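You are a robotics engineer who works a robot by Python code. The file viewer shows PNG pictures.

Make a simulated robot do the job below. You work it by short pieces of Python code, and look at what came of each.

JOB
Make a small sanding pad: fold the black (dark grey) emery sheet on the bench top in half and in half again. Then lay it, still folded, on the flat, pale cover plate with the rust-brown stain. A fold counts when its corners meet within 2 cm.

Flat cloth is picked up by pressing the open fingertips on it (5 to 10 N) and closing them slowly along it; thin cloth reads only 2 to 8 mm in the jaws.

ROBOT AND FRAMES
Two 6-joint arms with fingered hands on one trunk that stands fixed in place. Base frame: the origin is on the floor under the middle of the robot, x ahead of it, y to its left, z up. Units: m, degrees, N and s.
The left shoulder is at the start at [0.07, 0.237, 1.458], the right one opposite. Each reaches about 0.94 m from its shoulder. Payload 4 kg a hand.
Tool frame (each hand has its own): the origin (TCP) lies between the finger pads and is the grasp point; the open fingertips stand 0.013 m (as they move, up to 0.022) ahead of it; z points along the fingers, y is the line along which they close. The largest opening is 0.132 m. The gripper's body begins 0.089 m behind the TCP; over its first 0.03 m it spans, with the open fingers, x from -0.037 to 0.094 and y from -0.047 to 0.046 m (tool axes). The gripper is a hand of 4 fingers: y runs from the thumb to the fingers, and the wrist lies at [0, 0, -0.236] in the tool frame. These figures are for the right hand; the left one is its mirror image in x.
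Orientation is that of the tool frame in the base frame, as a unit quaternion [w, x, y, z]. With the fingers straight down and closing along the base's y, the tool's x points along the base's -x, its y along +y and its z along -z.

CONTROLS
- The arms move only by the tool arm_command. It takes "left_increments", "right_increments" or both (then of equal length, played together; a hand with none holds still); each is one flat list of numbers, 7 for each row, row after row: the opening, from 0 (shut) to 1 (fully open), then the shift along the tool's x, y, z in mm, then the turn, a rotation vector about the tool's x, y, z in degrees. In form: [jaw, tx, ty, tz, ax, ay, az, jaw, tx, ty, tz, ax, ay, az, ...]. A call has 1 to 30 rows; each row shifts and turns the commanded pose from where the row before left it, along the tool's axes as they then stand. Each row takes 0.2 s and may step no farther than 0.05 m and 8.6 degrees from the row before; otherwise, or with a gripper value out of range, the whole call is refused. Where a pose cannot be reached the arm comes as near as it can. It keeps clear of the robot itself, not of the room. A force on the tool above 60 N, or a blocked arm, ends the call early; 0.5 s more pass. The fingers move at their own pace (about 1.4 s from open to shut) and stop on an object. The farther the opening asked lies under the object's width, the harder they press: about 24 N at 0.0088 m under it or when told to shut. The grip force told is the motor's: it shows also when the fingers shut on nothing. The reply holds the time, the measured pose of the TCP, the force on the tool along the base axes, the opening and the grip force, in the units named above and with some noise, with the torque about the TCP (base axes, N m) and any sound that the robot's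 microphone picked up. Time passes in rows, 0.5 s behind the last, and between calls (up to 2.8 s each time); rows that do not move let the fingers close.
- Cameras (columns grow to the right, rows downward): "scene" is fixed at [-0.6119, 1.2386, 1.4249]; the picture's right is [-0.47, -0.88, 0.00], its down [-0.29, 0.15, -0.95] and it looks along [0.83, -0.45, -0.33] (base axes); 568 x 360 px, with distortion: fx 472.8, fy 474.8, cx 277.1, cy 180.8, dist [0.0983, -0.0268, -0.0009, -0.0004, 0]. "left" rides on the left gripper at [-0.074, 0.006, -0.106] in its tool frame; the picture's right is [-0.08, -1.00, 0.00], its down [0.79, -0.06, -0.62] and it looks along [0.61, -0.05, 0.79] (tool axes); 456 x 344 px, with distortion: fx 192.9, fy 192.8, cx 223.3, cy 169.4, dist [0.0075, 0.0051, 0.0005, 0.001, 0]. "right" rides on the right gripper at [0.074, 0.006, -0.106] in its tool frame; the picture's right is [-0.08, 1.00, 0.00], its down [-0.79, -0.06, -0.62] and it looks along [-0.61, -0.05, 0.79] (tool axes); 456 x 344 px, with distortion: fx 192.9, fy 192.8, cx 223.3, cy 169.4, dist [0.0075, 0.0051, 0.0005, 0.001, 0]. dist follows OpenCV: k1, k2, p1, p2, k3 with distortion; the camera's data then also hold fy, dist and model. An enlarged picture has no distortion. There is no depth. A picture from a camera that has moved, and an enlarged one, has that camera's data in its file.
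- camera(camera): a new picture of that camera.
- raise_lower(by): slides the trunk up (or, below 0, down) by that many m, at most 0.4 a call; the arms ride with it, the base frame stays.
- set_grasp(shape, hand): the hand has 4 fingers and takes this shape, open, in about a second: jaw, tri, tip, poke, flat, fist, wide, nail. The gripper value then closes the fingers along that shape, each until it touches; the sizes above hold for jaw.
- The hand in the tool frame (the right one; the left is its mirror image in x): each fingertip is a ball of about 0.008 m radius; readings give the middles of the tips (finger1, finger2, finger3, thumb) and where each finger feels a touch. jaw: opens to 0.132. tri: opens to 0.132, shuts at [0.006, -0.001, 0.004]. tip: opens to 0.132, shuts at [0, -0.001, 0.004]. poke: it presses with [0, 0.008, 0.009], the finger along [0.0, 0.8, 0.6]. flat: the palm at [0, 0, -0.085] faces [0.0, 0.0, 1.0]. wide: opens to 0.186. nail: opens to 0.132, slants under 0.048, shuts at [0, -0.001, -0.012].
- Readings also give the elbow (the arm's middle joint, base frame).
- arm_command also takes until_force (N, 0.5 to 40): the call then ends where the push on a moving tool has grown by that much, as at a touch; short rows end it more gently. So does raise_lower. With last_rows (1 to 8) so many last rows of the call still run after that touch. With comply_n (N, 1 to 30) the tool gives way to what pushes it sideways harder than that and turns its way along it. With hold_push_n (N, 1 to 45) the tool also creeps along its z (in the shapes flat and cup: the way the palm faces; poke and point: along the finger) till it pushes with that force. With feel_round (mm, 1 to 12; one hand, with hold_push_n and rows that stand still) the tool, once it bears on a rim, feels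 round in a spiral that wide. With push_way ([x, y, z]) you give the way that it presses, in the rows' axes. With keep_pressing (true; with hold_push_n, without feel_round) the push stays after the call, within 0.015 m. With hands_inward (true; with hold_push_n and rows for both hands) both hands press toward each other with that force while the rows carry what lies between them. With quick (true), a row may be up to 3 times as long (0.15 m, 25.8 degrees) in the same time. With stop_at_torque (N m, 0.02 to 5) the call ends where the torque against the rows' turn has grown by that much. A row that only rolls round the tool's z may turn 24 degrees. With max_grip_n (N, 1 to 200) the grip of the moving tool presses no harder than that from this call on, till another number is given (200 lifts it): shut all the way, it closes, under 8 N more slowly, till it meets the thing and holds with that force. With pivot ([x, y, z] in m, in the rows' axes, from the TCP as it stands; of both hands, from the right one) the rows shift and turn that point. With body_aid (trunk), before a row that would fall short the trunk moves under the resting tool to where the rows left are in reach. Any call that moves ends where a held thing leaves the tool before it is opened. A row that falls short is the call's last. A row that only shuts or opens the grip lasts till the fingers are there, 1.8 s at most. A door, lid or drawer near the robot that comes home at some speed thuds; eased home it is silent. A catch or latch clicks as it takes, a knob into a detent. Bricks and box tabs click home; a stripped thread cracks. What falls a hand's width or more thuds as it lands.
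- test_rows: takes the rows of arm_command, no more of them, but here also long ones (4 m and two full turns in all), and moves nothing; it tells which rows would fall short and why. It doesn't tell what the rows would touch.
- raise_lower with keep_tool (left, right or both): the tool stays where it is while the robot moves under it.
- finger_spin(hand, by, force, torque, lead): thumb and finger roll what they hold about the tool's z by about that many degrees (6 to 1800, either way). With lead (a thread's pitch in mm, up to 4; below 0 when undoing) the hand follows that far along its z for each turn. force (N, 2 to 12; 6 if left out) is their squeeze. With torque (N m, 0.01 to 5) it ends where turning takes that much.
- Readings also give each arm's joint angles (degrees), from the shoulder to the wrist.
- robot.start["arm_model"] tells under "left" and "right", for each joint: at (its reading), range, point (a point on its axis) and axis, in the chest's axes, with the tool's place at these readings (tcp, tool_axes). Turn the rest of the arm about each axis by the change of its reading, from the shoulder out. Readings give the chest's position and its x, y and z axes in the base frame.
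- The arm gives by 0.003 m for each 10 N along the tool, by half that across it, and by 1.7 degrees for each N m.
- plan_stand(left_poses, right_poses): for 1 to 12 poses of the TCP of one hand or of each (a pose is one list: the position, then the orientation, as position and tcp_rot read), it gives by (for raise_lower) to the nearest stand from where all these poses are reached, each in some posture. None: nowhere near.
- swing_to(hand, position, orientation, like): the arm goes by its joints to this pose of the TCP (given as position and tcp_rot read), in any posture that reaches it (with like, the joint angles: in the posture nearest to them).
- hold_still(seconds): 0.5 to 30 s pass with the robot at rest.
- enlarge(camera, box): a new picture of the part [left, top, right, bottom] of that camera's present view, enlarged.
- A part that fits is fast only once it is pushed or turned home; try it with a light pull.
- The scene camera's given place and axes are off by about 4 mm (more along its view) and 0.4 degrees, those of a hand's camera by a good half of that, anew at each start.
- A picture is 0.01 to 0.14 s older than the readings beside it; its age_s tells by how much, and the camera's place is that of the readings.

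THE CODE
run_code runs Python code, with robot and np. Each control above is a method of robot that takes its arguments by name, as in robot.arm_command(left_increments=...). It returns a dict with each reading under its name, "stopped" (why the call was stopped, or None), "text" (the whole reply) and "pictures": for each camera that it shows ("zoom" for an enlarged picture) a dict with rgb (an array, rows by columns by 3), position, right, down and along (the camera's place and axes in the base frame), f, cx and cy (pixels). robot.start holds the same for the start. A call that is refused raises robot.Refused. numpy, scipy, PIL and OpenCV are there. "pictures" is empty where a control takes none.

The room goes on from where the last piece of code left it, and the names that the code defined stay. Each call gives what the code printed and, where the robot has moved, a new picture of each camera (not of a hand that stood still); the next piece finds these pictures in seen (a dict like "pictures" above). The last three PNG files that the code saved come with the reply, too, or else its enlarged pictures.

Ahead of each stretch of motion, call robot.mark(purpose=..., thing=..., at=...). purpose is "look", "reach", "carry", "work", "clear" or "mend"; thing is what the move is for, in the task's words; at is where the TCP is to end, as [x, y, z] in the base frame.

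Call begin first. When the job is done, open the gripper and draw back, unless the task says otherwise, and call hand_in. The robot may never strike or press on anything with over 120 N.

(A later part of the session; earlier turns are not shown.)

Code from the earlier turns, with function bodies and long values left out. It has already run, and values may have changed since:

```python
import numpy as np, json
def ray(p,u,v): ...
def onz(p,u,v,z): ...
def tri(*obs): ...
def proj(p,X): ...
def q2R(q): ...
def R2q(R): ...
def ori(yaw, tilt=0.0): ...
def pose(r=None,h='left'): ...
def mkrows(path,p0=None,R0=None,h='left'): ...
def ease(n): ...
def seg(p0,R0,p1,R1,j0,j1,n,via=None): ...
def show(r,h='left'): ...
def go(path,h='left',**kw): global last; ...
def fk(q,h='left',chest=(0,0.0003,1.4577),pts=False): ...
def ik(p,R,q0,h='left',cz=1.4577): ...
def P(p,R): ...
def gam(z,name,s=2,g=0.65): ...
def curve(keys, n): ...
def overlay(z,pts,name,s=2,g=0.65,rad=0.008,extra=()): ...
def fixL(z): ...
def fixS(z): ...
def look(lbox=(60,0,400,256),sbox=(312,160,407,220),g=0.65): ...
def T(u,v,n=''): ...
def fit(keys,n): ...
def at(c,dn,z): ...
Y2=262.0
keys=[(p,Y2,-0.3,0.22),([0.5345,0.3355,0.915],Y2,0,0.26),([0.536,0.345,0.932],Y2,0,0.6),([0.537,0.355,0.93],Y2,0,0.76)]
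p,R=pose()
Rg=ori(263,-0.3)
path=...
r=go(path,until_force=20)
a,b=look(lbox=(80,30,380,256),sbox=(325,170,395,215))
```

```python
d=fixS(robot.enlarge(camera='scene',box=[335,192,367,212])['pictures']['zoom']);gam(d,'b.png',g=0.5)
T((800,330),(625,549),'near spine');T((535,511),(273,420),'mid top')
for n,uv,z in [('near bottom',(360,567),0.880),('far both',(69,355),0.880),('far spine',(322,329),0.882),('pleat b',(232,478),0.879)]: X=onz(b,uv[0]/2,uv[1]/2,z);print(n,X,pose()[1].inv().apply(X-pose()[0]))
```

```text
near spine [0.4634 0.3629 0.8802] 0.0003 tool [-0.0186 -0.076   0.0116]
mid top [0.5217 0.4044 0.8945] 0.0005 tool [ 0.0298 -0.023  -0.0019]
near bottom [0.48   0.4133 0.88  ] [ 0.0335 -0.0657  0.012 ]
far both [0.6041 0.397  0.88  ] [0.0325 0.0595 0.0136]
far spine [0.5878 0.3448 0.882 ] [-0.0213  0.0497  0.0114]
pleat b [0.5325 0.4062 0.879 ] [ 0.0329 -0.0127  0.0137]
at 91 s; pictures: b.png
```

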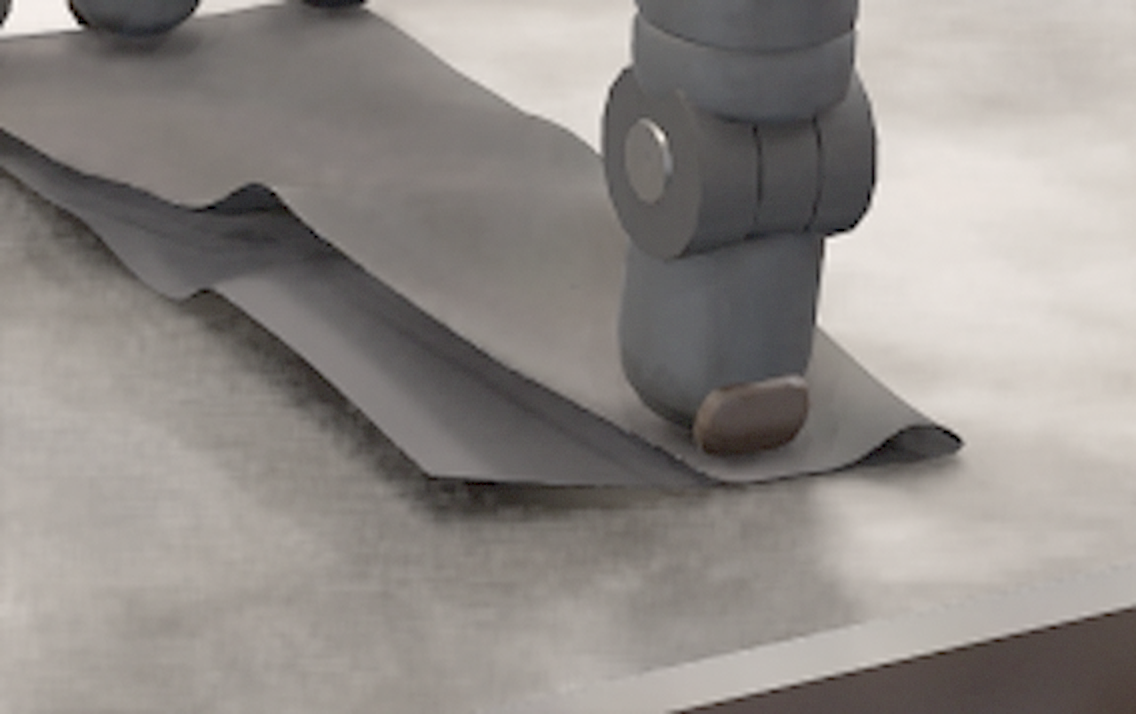

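```python
p,R=pose()
path=seg([0.539,0.3725,0.886],Rg,[0.539,0.3725,0.935],Rg,0.76,0.8,6)
r=robot.arm_command(left_increments=mkrows(path,np.array([0.539,0.3725,0.886]),Rg));last=r;show(r)
a,b=look(lbox=(80,30,380,256),sbox=(322,173,392,218))
```

```text
t 92.8 stopped None pos [0.5376 0.3723 0.9349] F [-0.3, -0.1, 0.3] T [0.02, -0.01, 0.04] open 0.1062 grip 0.2
 z axis [ 0.0013 -0.0015 -1.    ] y axis [ 0.9928 -0.12    0.0015] joints [16.5, 18.4, 0.0, 83.4, 18.0, -100.1, -9.1]
 tips tool [[-0.0234, 0.0611, 0.0042], [-0.0001, 0.0607, 0.0059], [0.0232, 0.0606, 0.005], [-0.0005, -0.0631, 0.0046]]
 tips base [[0.5955, 0.3417, 0.9308], [0.5979, 0.3649, 0.9291], [0.6006, 0.388, 0.93], [0.4749, 0.3794, 0.9302]]
at 93 s; pictures: scene, left, a.png, b.png
```

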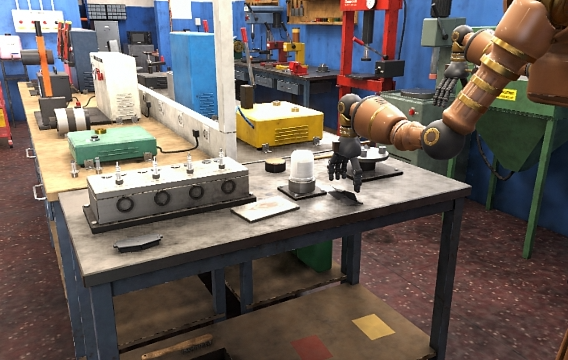

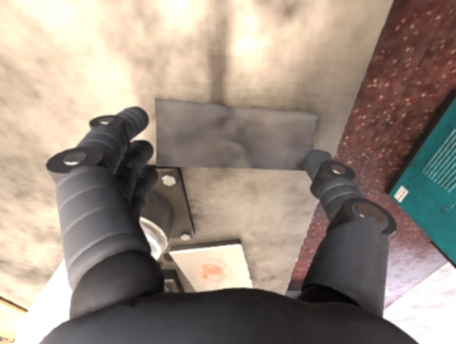

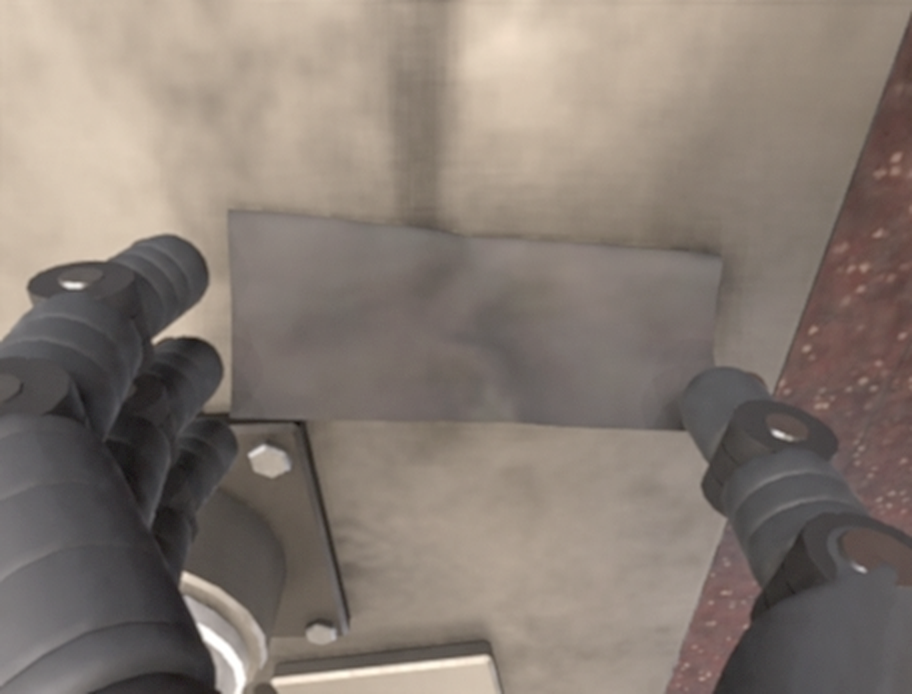

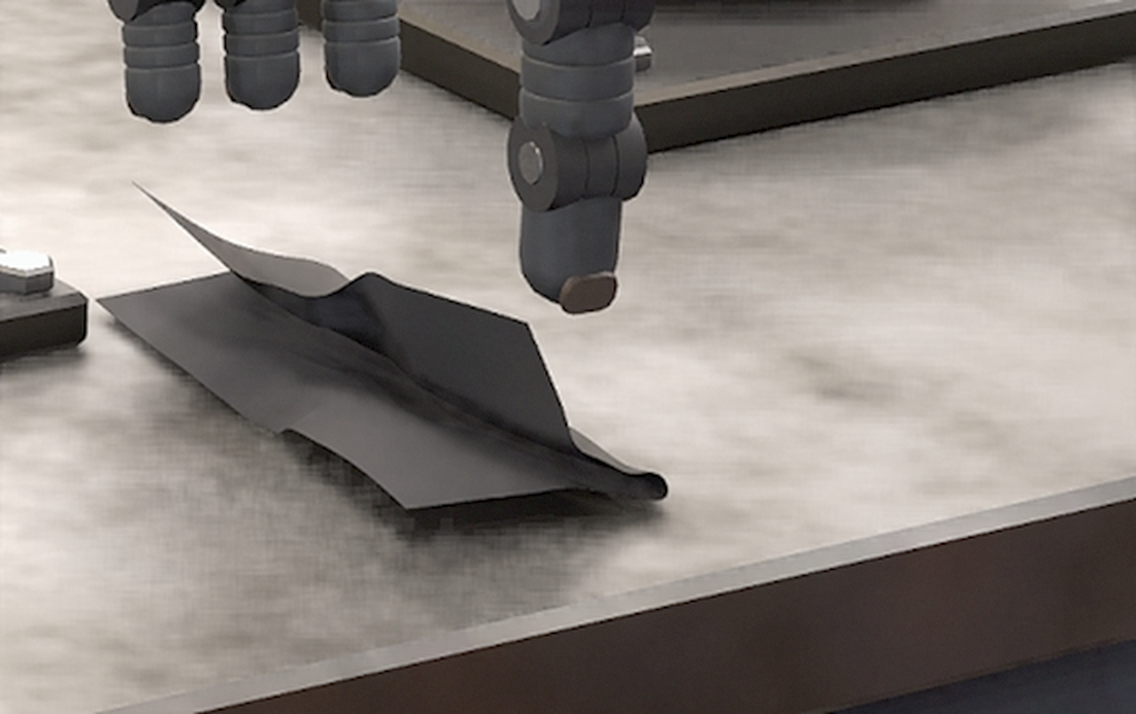

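```python
P1={n:T(u,v,n) for n,(u,v) in {'far top':((231,417),(132,181)),'near spine':((722,258),(667,488)),'mid top':((512,420),(370,272))}.items()}
d=fixS(robot.enlarge(camera='scene',box=[343,188,367,208])['pictures']['zoom']);gam(d,'b.png',s=3,g=0.45)
c=fixL(robot.enlarge(camera='left',box=[145,85,330,185])['pictures']['zoom']);gam(c,'a.png',s=3,g=0.7)
print(d['rgb'].shape,d['f'])
```

```text
far top [0.6033 0.3936 0.9065] 0.0016 tool [0.0291 0.0627 0.0285]
near spine [0.464  0.362  0.8826] 0.0013 tool [-0.0189 -0.0719  0.0523]
mid top [0.5235 0.3922 0.913 ] 0.0006 tool [ 0.0181 -0.0165  0.0219]
(357, 568, 3) 7553.3
at 93 s; pictures: b.png, a.png
```

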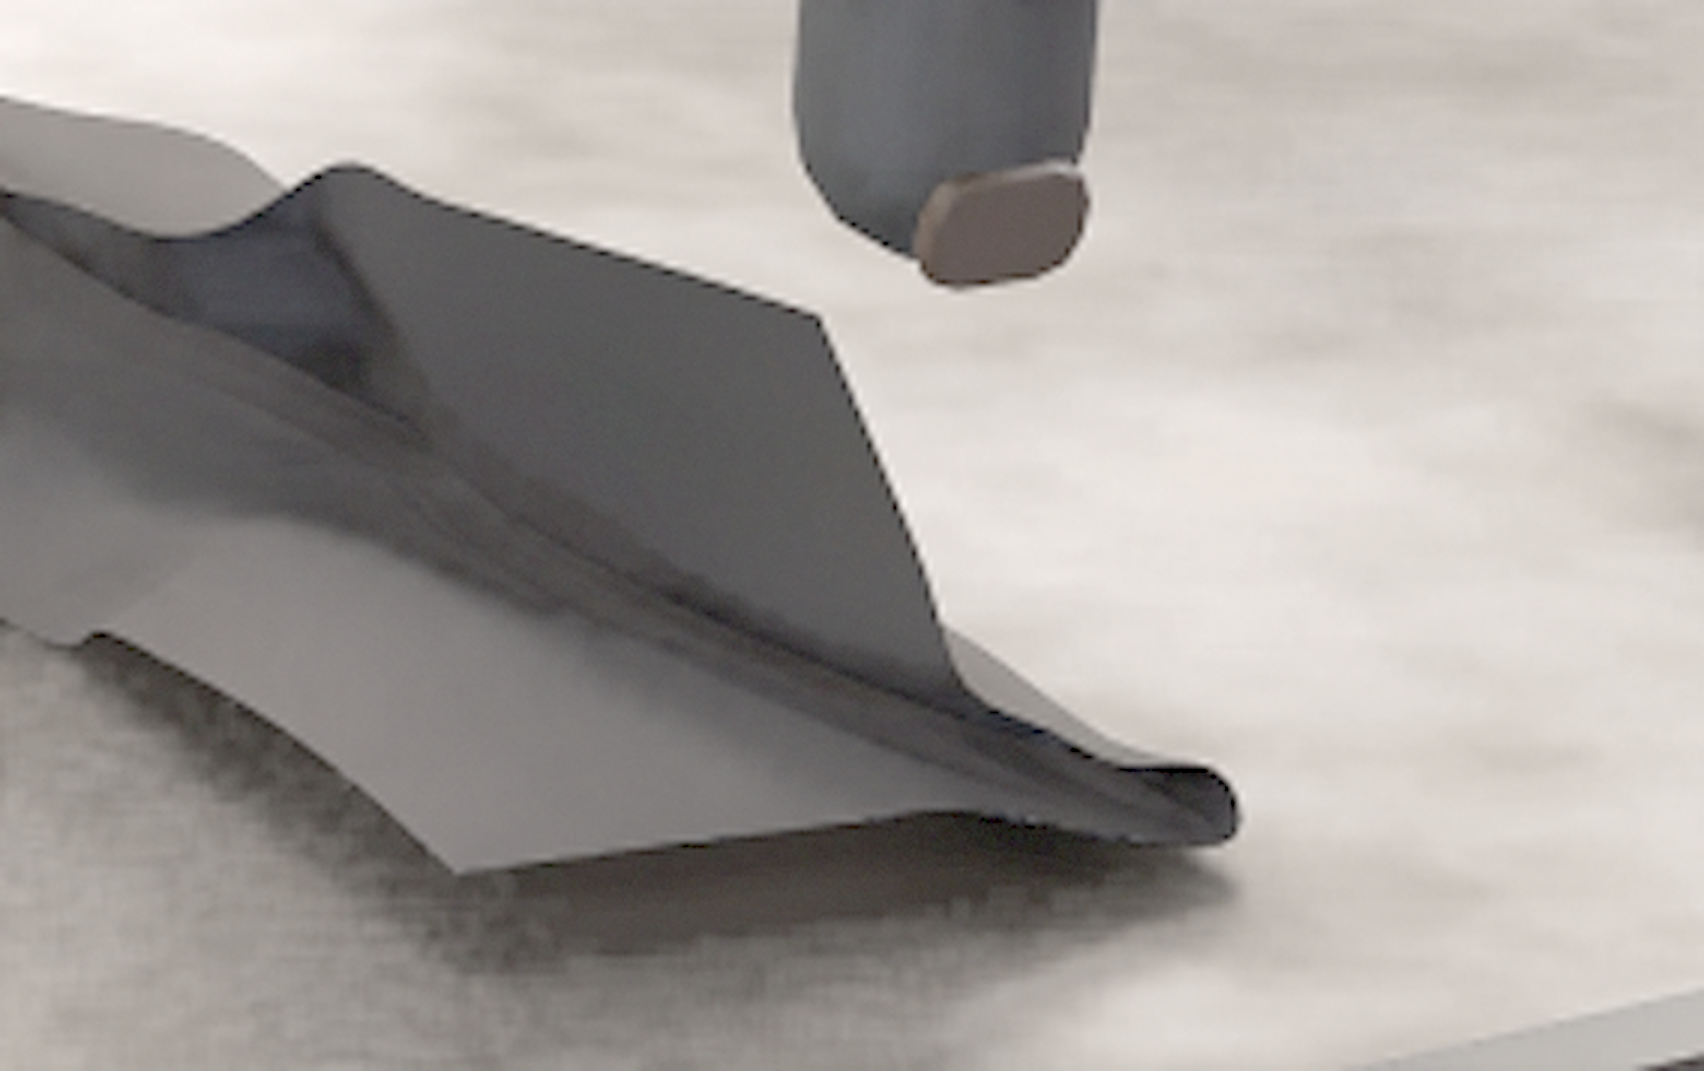

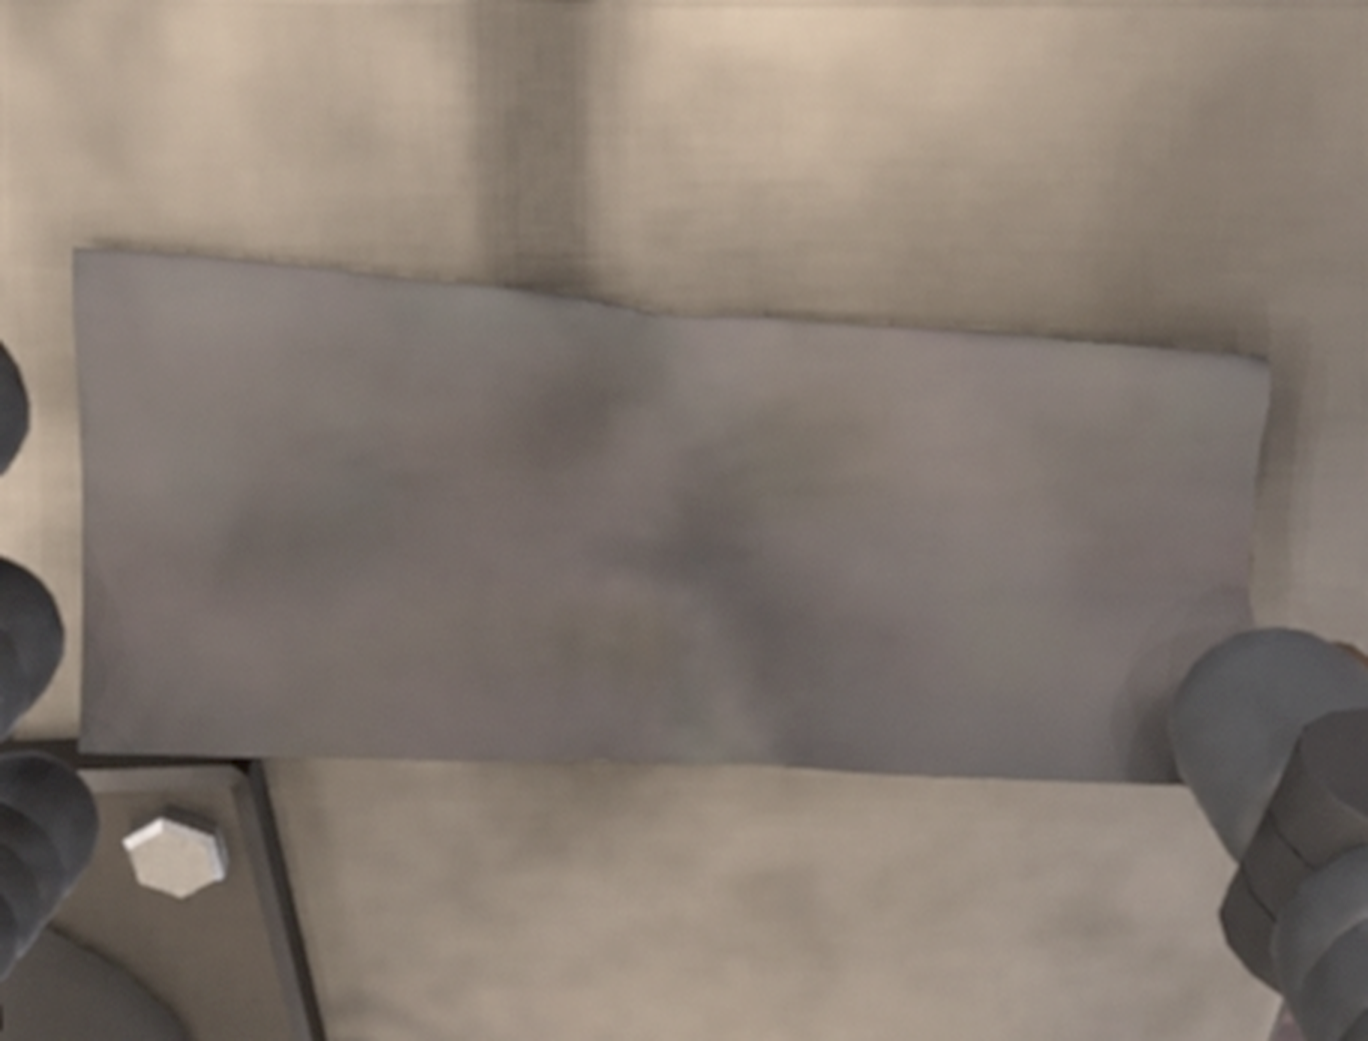

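```python
for z in (0.879,0.882,0.885):
    print(z,'far spine',onz(a,114,104.5,z),'far bottom',onz(b,47.5,149.5,z),'near bottom',onz(b,203.5,253.5,z),'near spine',onz(a,360.5,128.5,z),'mid spine',onz(a,230,117,z))
print(onz(a,111,209,0.889),'filter base')
print(onz(a,150.5,211,0.889),onz(b,43,147,0.889),onz(b,43,171,0.877))
print(tri((a,150.5,211),(b,43,147)))
```

```text
0.879 far spine [0.5974 0.3431 0.879 ] far bottom [0.6129 0.3966 0.879 ] near bottom [0.4875 0.408  0.879 ] near spine [0.4616 0.3624 0.879 ] mid spine [0.5352 0.3526 0.879 ]
0.882 far spine [0.5963 0.3422 0.882 ] far bottom [0.6062 0.4012 0.882 ] near bottom [0.4815 0.4126 0.882 ] near spine [0.4631 0.3611 0.882 ] mid spine [0.5353 0.3515 0.882 ]
0.885 far spine [0.5953 0.3413 0.885 ] far bottom [0.5994 0.4058 0.885 ] near bottom [0.4754 0.4171 0.885 ] near spine [0.4645 0.3598 0.885 ] mid spine [0.5354 0.3504 0.885 ]
[0.613  0.4054 0.889 ] filter base
[0.5879 0.4081 0.889 ] [0.5938 0.4119 0.889 ] [0.5969 0.4094 0.877 ]
(array([0.5905, 0.4115, 0.888 ]), [np.float64(0.002828744588173099), np.float64(0.002828744588173136)])
at 93 s; pictures: none, as the robot has not moved
```

```python
robot.mark(purpose='reach',thing='emery sheet: both ends, for the second fold',at=[0.535,0.373,0.894])
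u=np.array([0.990,-0.139,0]);nn=np.array([0.139,0.990,0])
def byF(f,yaw,tl,j): return np.array(f)-ori(yaw,tl).apply([0,j*0.066+0.0082,0.005])
def byT(f,yaw,tl,j): return np.array(f)-ori(yaw,tl).apply([0,-j*0.066-0.0095,0.0035])
fs=np.array([0.5965,0.3425,0])
def F(dn,z): return fs+dn*nn-0.006*u+np.array([0,0,z])
p,R=pose();J=0.78;Y2=262.0
path=[(byF(F(0.021,0.924),Y2,3,J),ori(Y2,3),J),(byF(F(0.0195,0.916),Y2,7,J),ori(Y2,7),J),(byF(F(0.0195,0.908),Y2,10,J),ori(Y2,10),J)]
path+=[(byF(F(dn,z),Y2,11,J),ori(Y2,11),J) for dn,z in [(0.0205,0.902),(0.0215,0.897),(0.0222,0.893),(0.0225,0.890),(0.0225,0.888),(0.0225,0.886),(0.0225,0.884)]]
print(robot.test_rows(left_increments=mkrows(path))['text'][:80])
r=go(path,until_force=5)
a,b=look(lbox=(80,30,380,256),sbox=(322,173,392,218))
```

```text
every row is in reach
left fingertips at the last pose, as now bent (base frame)
t 95.3 stopped stopped in row 10 (left hand): the force on the tool changed by as much as was asked; the commanded pose now lies on the row's line, as far along as the tool got pos [0.5383 0.3729 0.906 ] F [-0.6, -0.3, 1.4] T [0.0, -0.13, 0.0] open 0.1033 grip 0.0
 z axis [-0.1814  0.0295 -0.983 ] y axis [ 0.9737 -0.1347 -0.1838] joints [24.1, 14.5, 0.0, 67.7, 10.4, -102.7, -13.7]
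 tips tool [[-0.0231, 0.06, 0.0053], [0.0006, 0.059, 0.0051], [0.0235, 0.0599, 0.0042], [-0.0002, -0.0607, 0.0043]]
 tips base [[0.5926, 0.3421, 0.8897], [0.5949, 0.3657, 0.8901], [0.5991, 0.3882, 0.891], [0.4784, 0.381, 0.9129]]
at 95 s; pictures: scene, left, a.png, b.png
```

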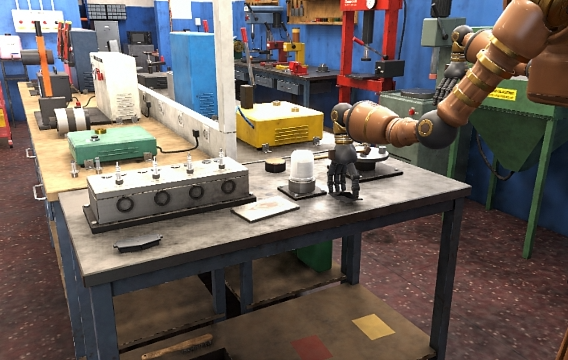

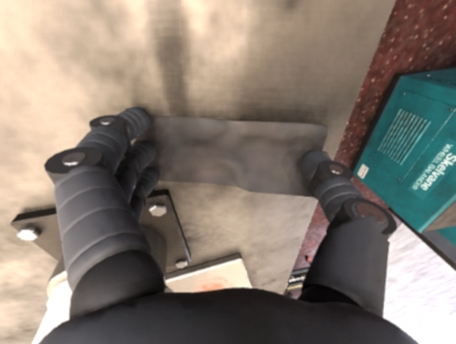

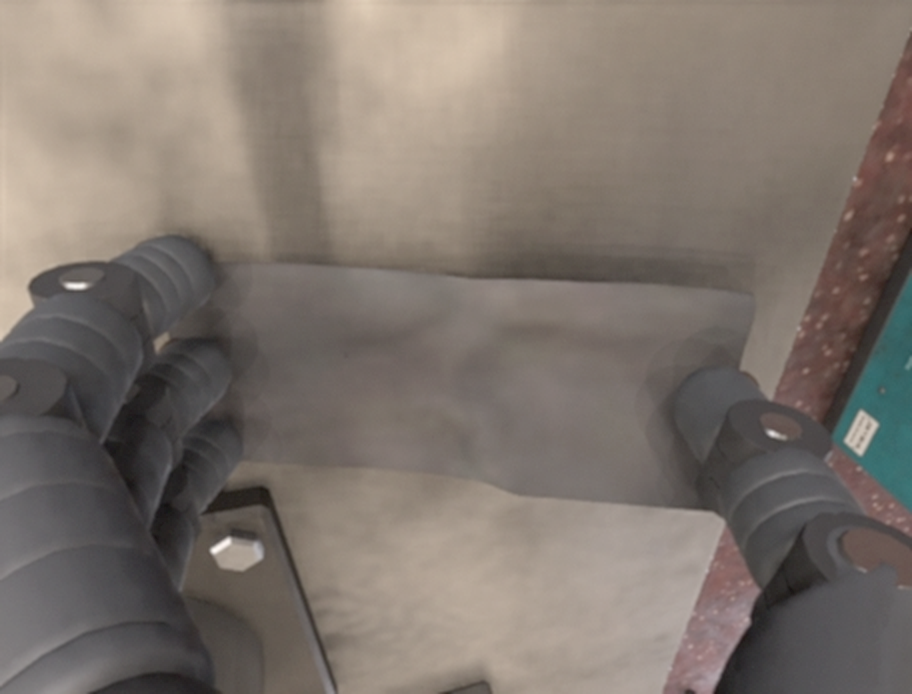

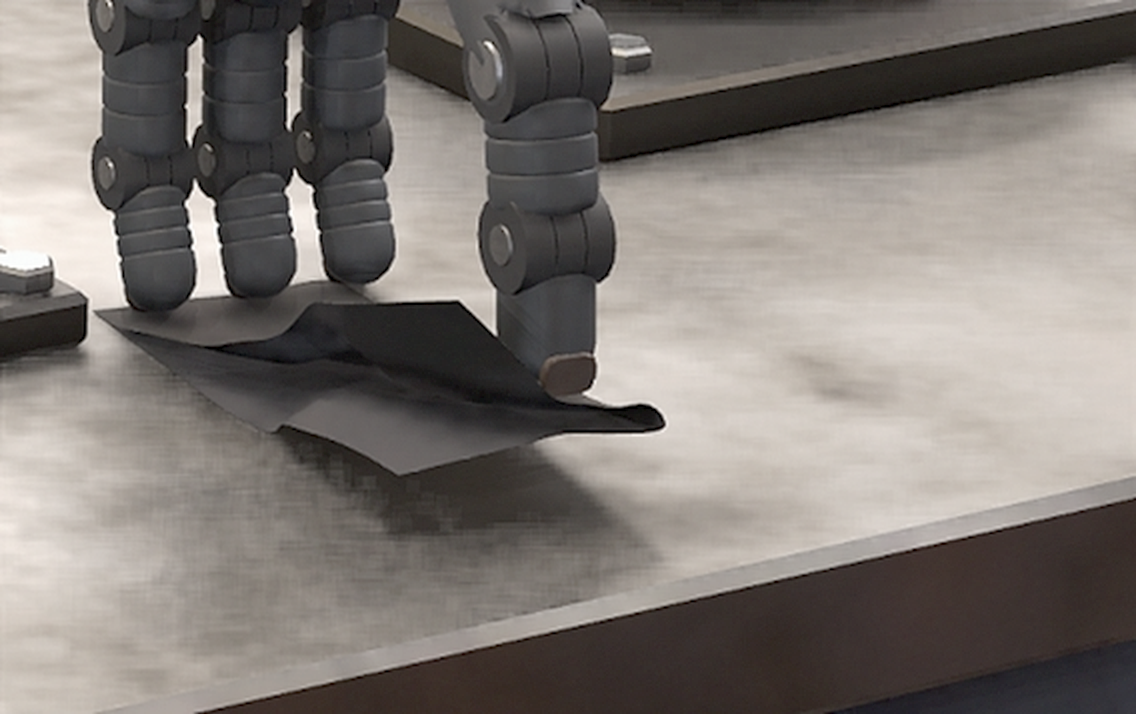

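```python
T((753,298),(665,420),'near spine');T((520,494),(313,304),'mid top')
p,R=pose()
for n,X in [('spine far part',onz(a,120,132,0.882)),('far end edge',onz(a,78,172,0.881)),('far corner',onz(b,46.5,155.5,0.880))]: print(n,X,R.inv().apply(X-p))
```

```text
near spine [0.4661 0.3626 0.8962] 0.0007 tool [-0.0202 -0.0671  0.0225]
mid top [0.5247 0.4038 0.9073] 0.0015 tool [ 0.0288 -0.0177  0.0021]
spine far part [0.5796 0.3441 0.882 ] [-0.023   0.0485  0.0153]
far end edge [0.6028 0.3605 0.881 ] [-0.0035  0.069   0.0125]
far corner [0.6049 0.4025 0.88  ] [0.0383 0.0656 0.0144]
at 95 s; pictures: none, as the robot has not moved
```

```python
p,R=pose()
f2=p+R.apply([0,J*0.066+0.0082,0.005]);print(f2)
f2=np.array([f2[0],f2[1],0.8885])
path=[(byF(f2,Y2,t,J),ori(Y2,t),J) for t in (10.2,8.5,6.3,4.2,2.4,1.0,0.1,-0.4)]
r=go(path)
r=robot.arm_command(left_increments=[J,0,0,0,0,0,0]*3,hold_push_n=7);last=r;show(r)
a,b=look(lbox=(80,30,380,256),sbox=(322,173,392,218))
```

```text
[0.5955 0.365  0.8901]
t 97.1 stopped None pos [0.5367 0.373  0.8942] F [0.4, 0.5, 4.8] T [0.05, 0.1, -0.01] open 0.1034 grip 0.0
 z axis [ 0.0013 -0.0015 -1.    ] y axis [ 0.9906 -0.1368  0.0015] joints [15.9, 17.2, 0.0, 77.4, 16.8, -93.8, -11.6]
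 tips tool [[-0.0231, 0.06, 0.0053], [-0.0003, 0.06, 0.0044], [0.0233, 0.0593, 0.0047], [-0.0002, -0.0607, 0.0043]]
 tips base [[0.593, 0.3419, 0.889], [0.5961, 0.3645, 0.8899], [0.5986, 0.388, 0.8896], [0.4765, 0.3811, 0.8898]]
t 98.3 stopped None pos [0.5368 0.3729 0.8938] F [0.2, 0.2, 7.4] T [0.02, -0.01, 0.01] open 0.1024 grip 0.1
 z axis [ 0.0043  0.0011 -1.    ] y axis [ 0.9906 -0.1368  0.0041] joints [15.9, 17.2, 0.0, 77.4, 16.7, -93.6, -11.6]
 tips tool [[-0.0231, 0.06, 0.0053], [0.0004, 0.0592, 0.0052], [0.0233, 0.0593, 0.0047], [-0.0002, -0.0607, 0.0043]]
 tips base [[0.5931, 0.3418, 0.8887], [0.5955, 0.3652, 0.8888], [0.5988, 0.3879, 0.8894], [0.4767, 0.381, 0.8892]]
  left_mean force [-0.37, 0.32, 6.19]
  right_mean force [-0.14, 0.1, -0.04]
at 98 s; pictures: scene, left, a.png, b.png
```

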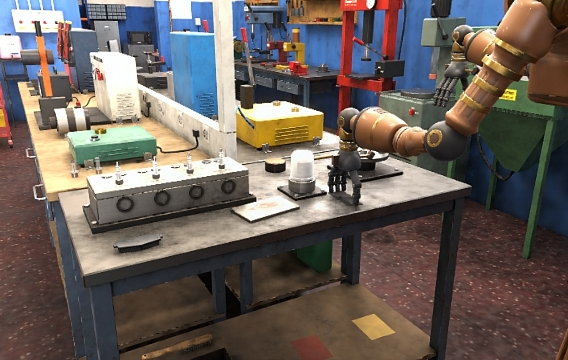

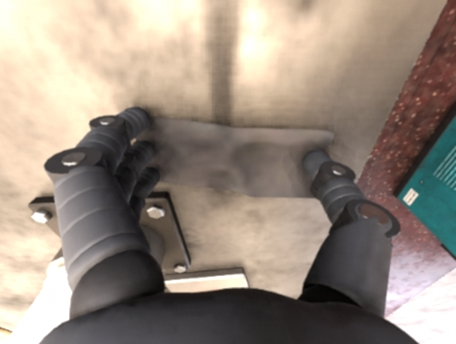

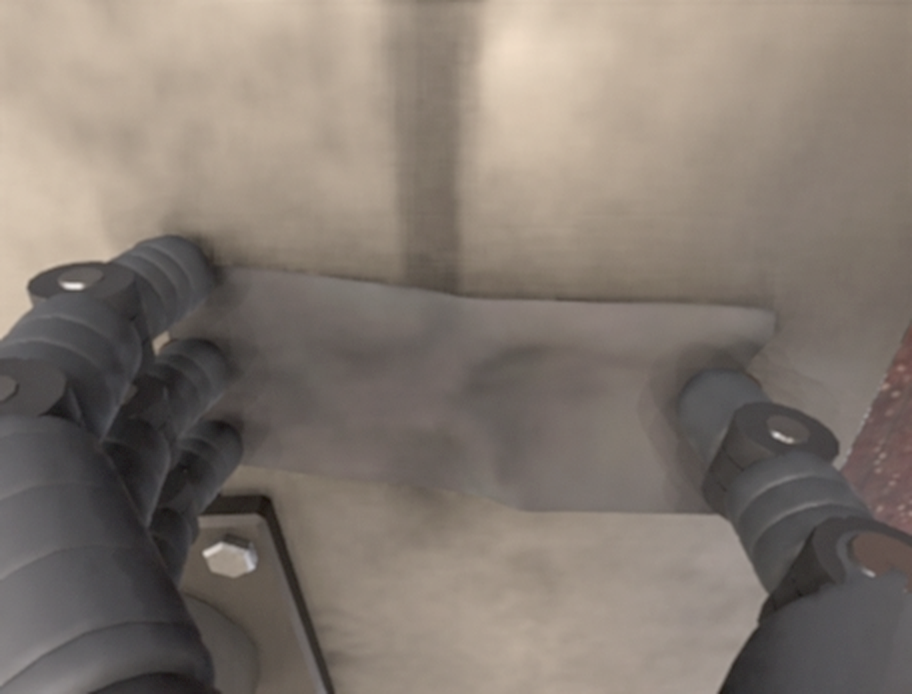

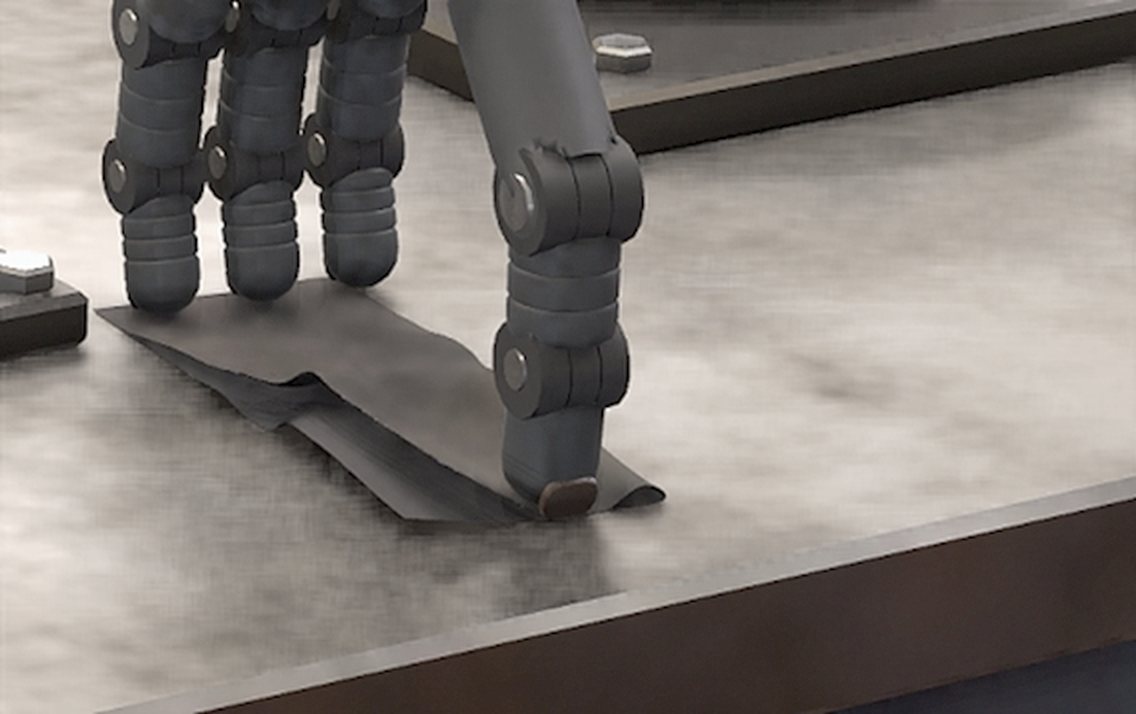

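```python
T((775,318),(667,496),'near spine');print(R.inv().apply(onz(a,380,180,0.88)-pose()[0]))
robot.mark(purpose='work',thing='emery sheet: second fold',at=[0.537,0.373,0.894])
rows=[]
for j in np.linspace(J,0.52,11)[1:]: rows+=[float(j),0,0,0,0,0,0]
r=robot.arm_command(left_increments=rows,hold_push_n=7,max_grip_n=200);last=r;show(r)
a,b=look(lbox=(80,30,380,256),sbox=(315,165,395,215))
```

```text
near spine [0.4652 0.3627 0.8807] 0.0 tool [-0.0199 -0.0696  0.0128]
[-0.0088 -0.0676  0.0266]
t 102.8 stopped None pos [0.5372 0.3729 0.8942] F [1.7, 0.2, 3.7] T [0.01, -0.17, -0.02] open 0.0456 grip 3.7
 z axis [ 0.0028 -0.0002 -1.    ] y axis [ 0.9906 -0.1368  0.0028] joints [15.8, 17.2, 0.0, 77.6, 16.8, -93.7, -11.6]
 tips tool [[-0.0226, 0.0309, 0.0046], [-0.0009, 0.0298, 0.0036], [0.0228, 0.0308, 0.0036], [0.0, -0.0279, 0.0013]]
 tips base [[0.5647, 0.3463, 0.8897], [0.5666, 0.3679, 0.8907], [0.5708, 0.3913, 0.8907], [0.5096, 0.3767, 0.8928]]
  left_mean force [-0.02, -0.13, 6.88]
  right_mean force [0.1, -0.07, 0.05]
at 103 s; pictures: scene, left, a.png, b.png
```

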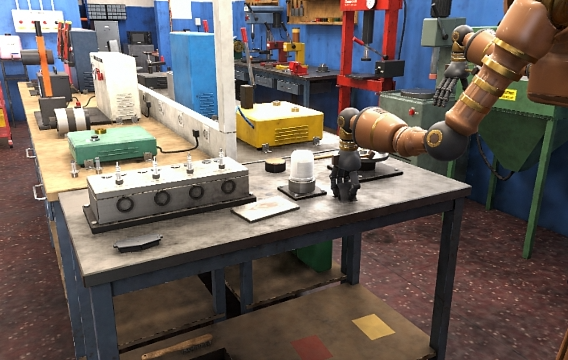

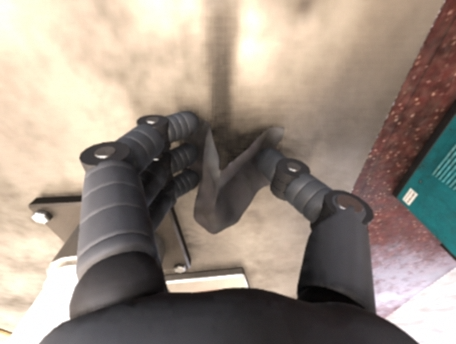

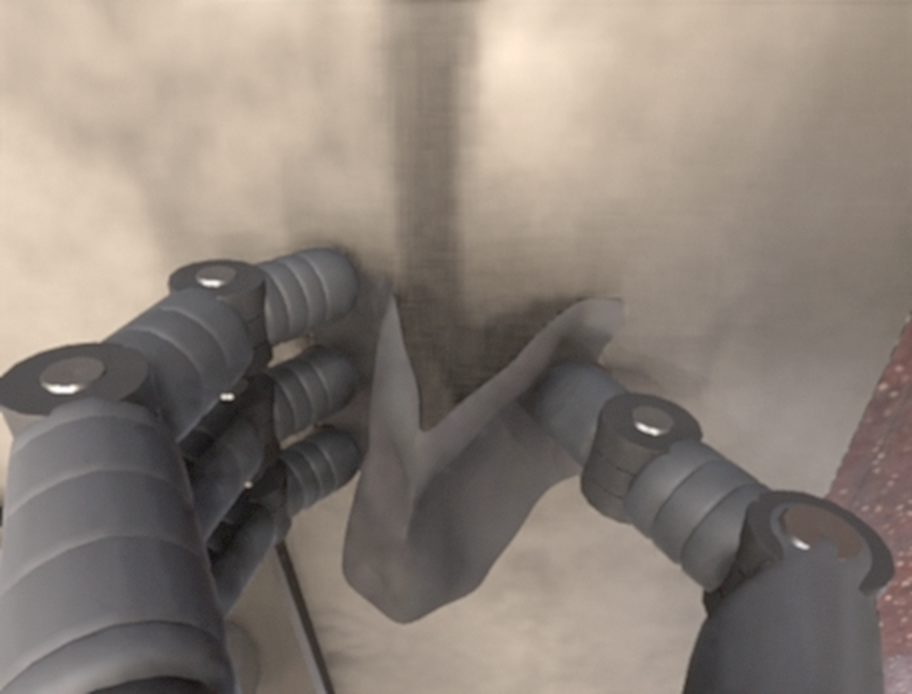

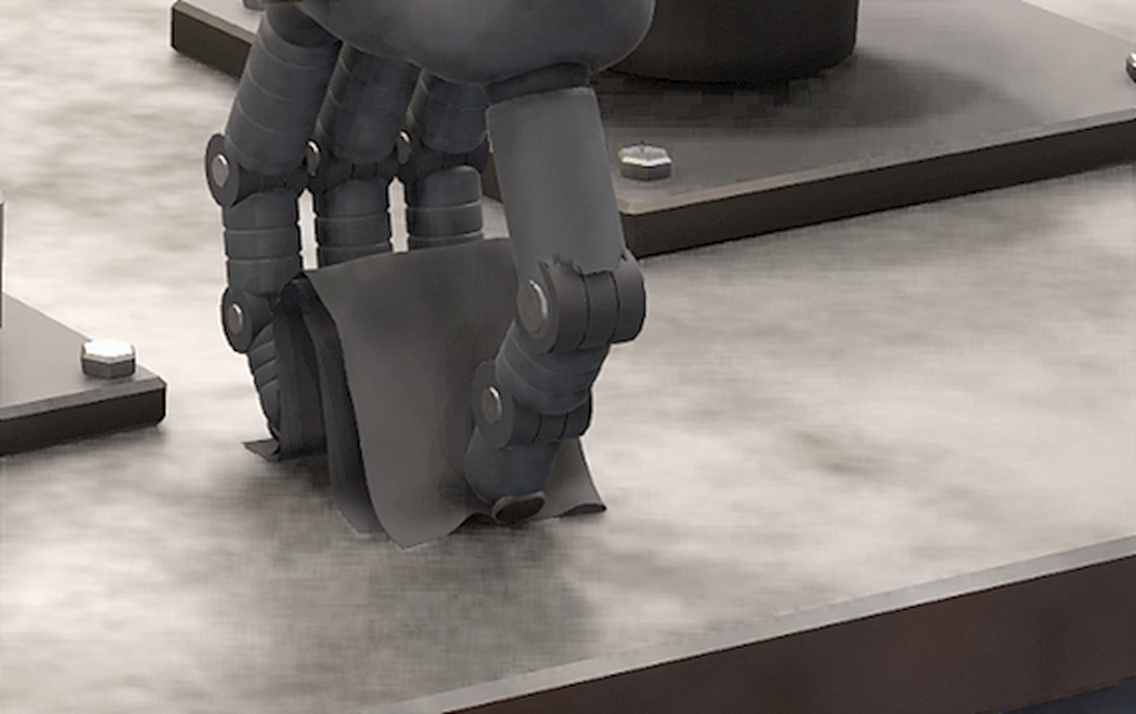

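```python
print(last['text'][:900])
p,R=pose()
def onplane(z,uv,axis,val,s=2):
    o,d=ray(z,(uv[0]+.5)/s-.5,(uv[1]+.5)/s-.5);p,R=pose();o=R.inv().apply(o-p);d=R.inv().apply(d)
    return o+d*(val-o[axis])/d[axis]
for n,uv in [('apex',(422,432)),('far valley',(391,290)),('near bend',(575,303)),('near end',(622,300))]: print(n,onplane(a,uv,0,-0.0215))
T((622,302),(607,509),'near spine');T((405,621),(300,272),'edge apex')
c=fixL(robot.enlarge(camera='left',box=[160,100,310,245])['pictures']['zoom']);gam(c,'a.png',s=3,g=0.55)
d=fixS(robot.enlarge(camera='scene',box=[325,178,365,206])['pictures']['zoom']);gam(d,'b.png',s=2,g=0.45)
```

```text
time_s: 102.8
left_position: [0.5372, 0.3729, 0.8942]
left_tcp_rot: [0.001, 0.754, 0.657, 0.001]
left_contact_force: [1.7, 0.2, 3.7]
left_mean force: [-0.02, -0.13, 6.88]
left_ft_torque: [0.01, -0.17, -0.02]
left_opening: 0.0456
left_gripper_force: 3.7
left_shape: jaw
left_fingertips: [[-0.0226, 0.0309, 0.0046], [-0.0009, 0.0298, 0.0036], [0.0228, 0.0308, 0.0036], [0.0, -0.0279, 0.0013]]
left_joint angles: [15.8, 17.2, 0.0, 77.6, 16.8, -93.7, -11.6]
left_elbow: [0.1943, 0.3416, 1.1385]
right_position: [0.6988, -0.2376, 1.1114]
right_tcp_rot: [0.0, 0.0, 1.0, 0.0]
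right_contact_force: [0.1, 0.6, 0.2]
right_mean force: [0.1, -0.07, 0.05]
right_ft_torque: [0.0, 0.0, -0.03]
right_opening: 0.1321
right_gripper_force: 0.0
right_shape: jaw
right_fingertips: [[0.023, 0.0738, 0.0048], [0.0005, 0.0735, 0.0053], [-0.0229, 0.0744, 0.0051], [-0.0003, -0.075, 0.0041]]
right_joint angles: [50.9, 0.0, 0.
apex [-0.0215  0.0067 -0.0363]
far valley [-0.0215  0.0143  0.0111]
near bend [-0.0215 -0.025   0.0112]
near end [-0.0215 -0.036   0.0144]
near spine [0.4989 0.3574 0.8798] 0.0005 tool [-0.0206 -0.0358  0.0143]
edge apex [0.5496 0.4059 0.9265] 0.0015 tool [ 0.0344  0.0079 -0.0323]
at 103 s; pictures: a.png, b.png
```

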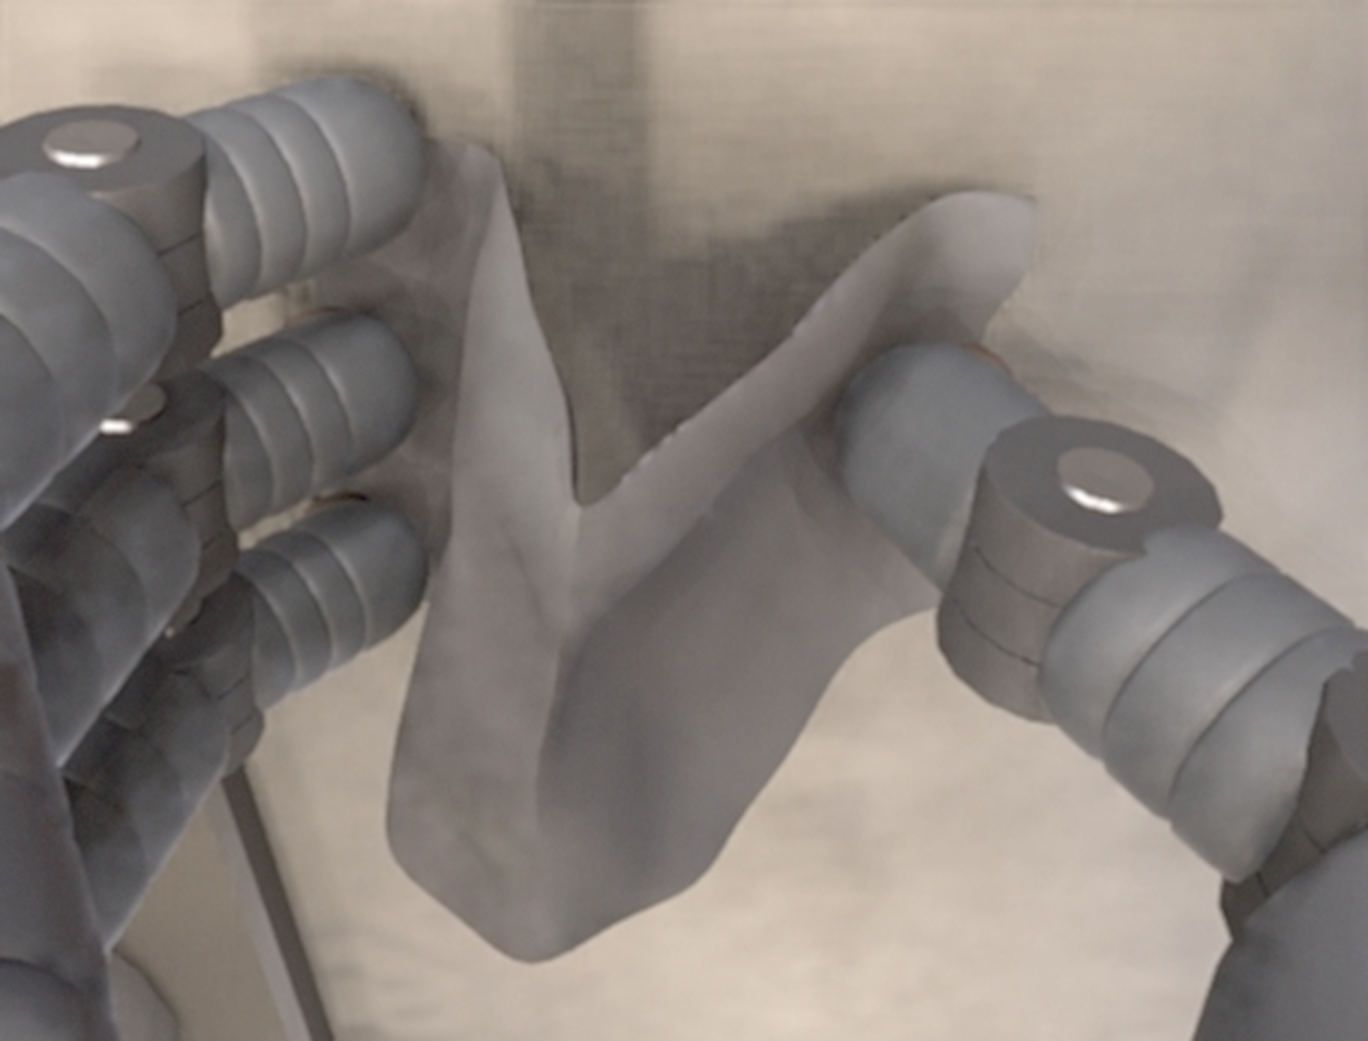

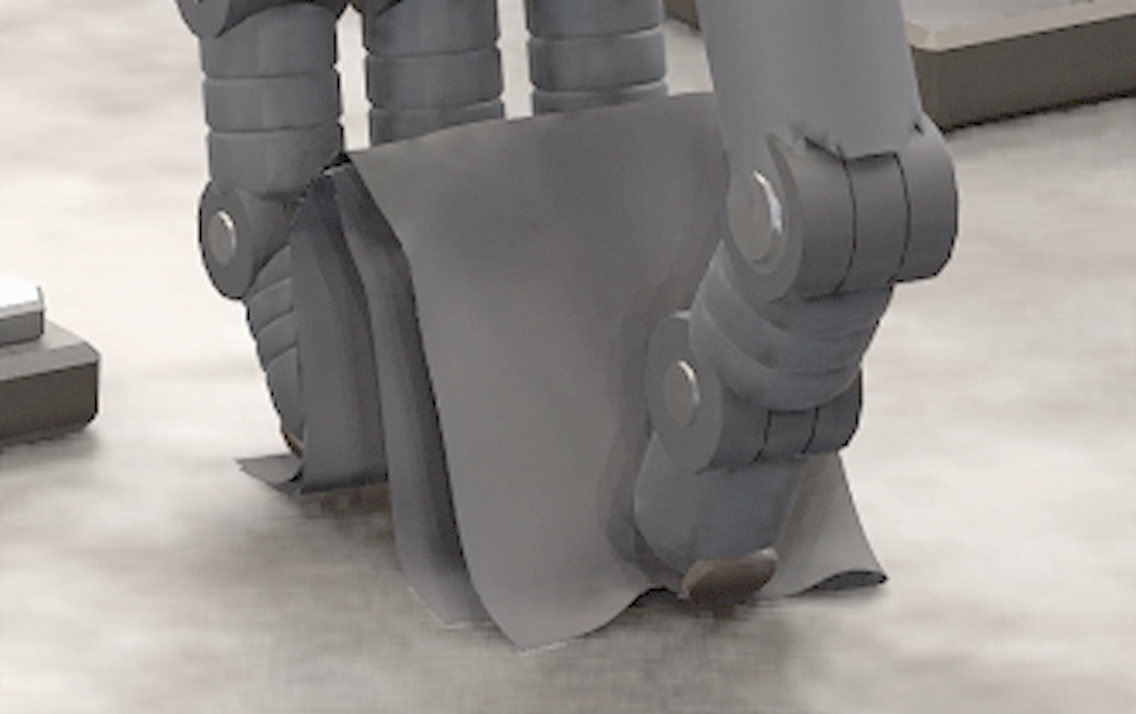

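```python
p,R=pose()
Rg=ori(Y2,0)
path=[([0.538,0.3728,z],Rg,j) for z,j in [(0.896,0.35),(0.899,0.37),(0.903,0.41),(0.908,0.45),(0.912,0.48),(0.915,0.5)]]
r=go(path)
a,b=look(lbox=(110,50,350,256),sbox=(315,165,395,215),g=0.55)
```

```text
t 104.7 stopped None pos [0.5357 0.3741 0.9122] F [0.6, 0.1, 0.2] T [0.03, 0.04, -0.01] open 0.0647 grip 0.0
 z axis [-0.0041  0.0017 -1.    ] y axis [ 0.9906 -0.1368 -0.0043] joints [16.2, 17.7, 0.0, 80.2, 17.0, -97.0, -11.0]
 tips tool [[-0.023, 0.0396, 0.0056], [0.0002, 0.0404, 0.0059], [0.0231, 0.04, 0.0047], [-0.0001, -0.0419, 0.0031]]
 tips base [[0.5718, 0.3459, 0.9064], [0.5757, 0.3688, 0.9061], [0.5785, 0.3915, 0.9074], [0.4942, 0.3797, 0.9093]]
at 105 s; pictures: scene, left, a.png, b.png
```

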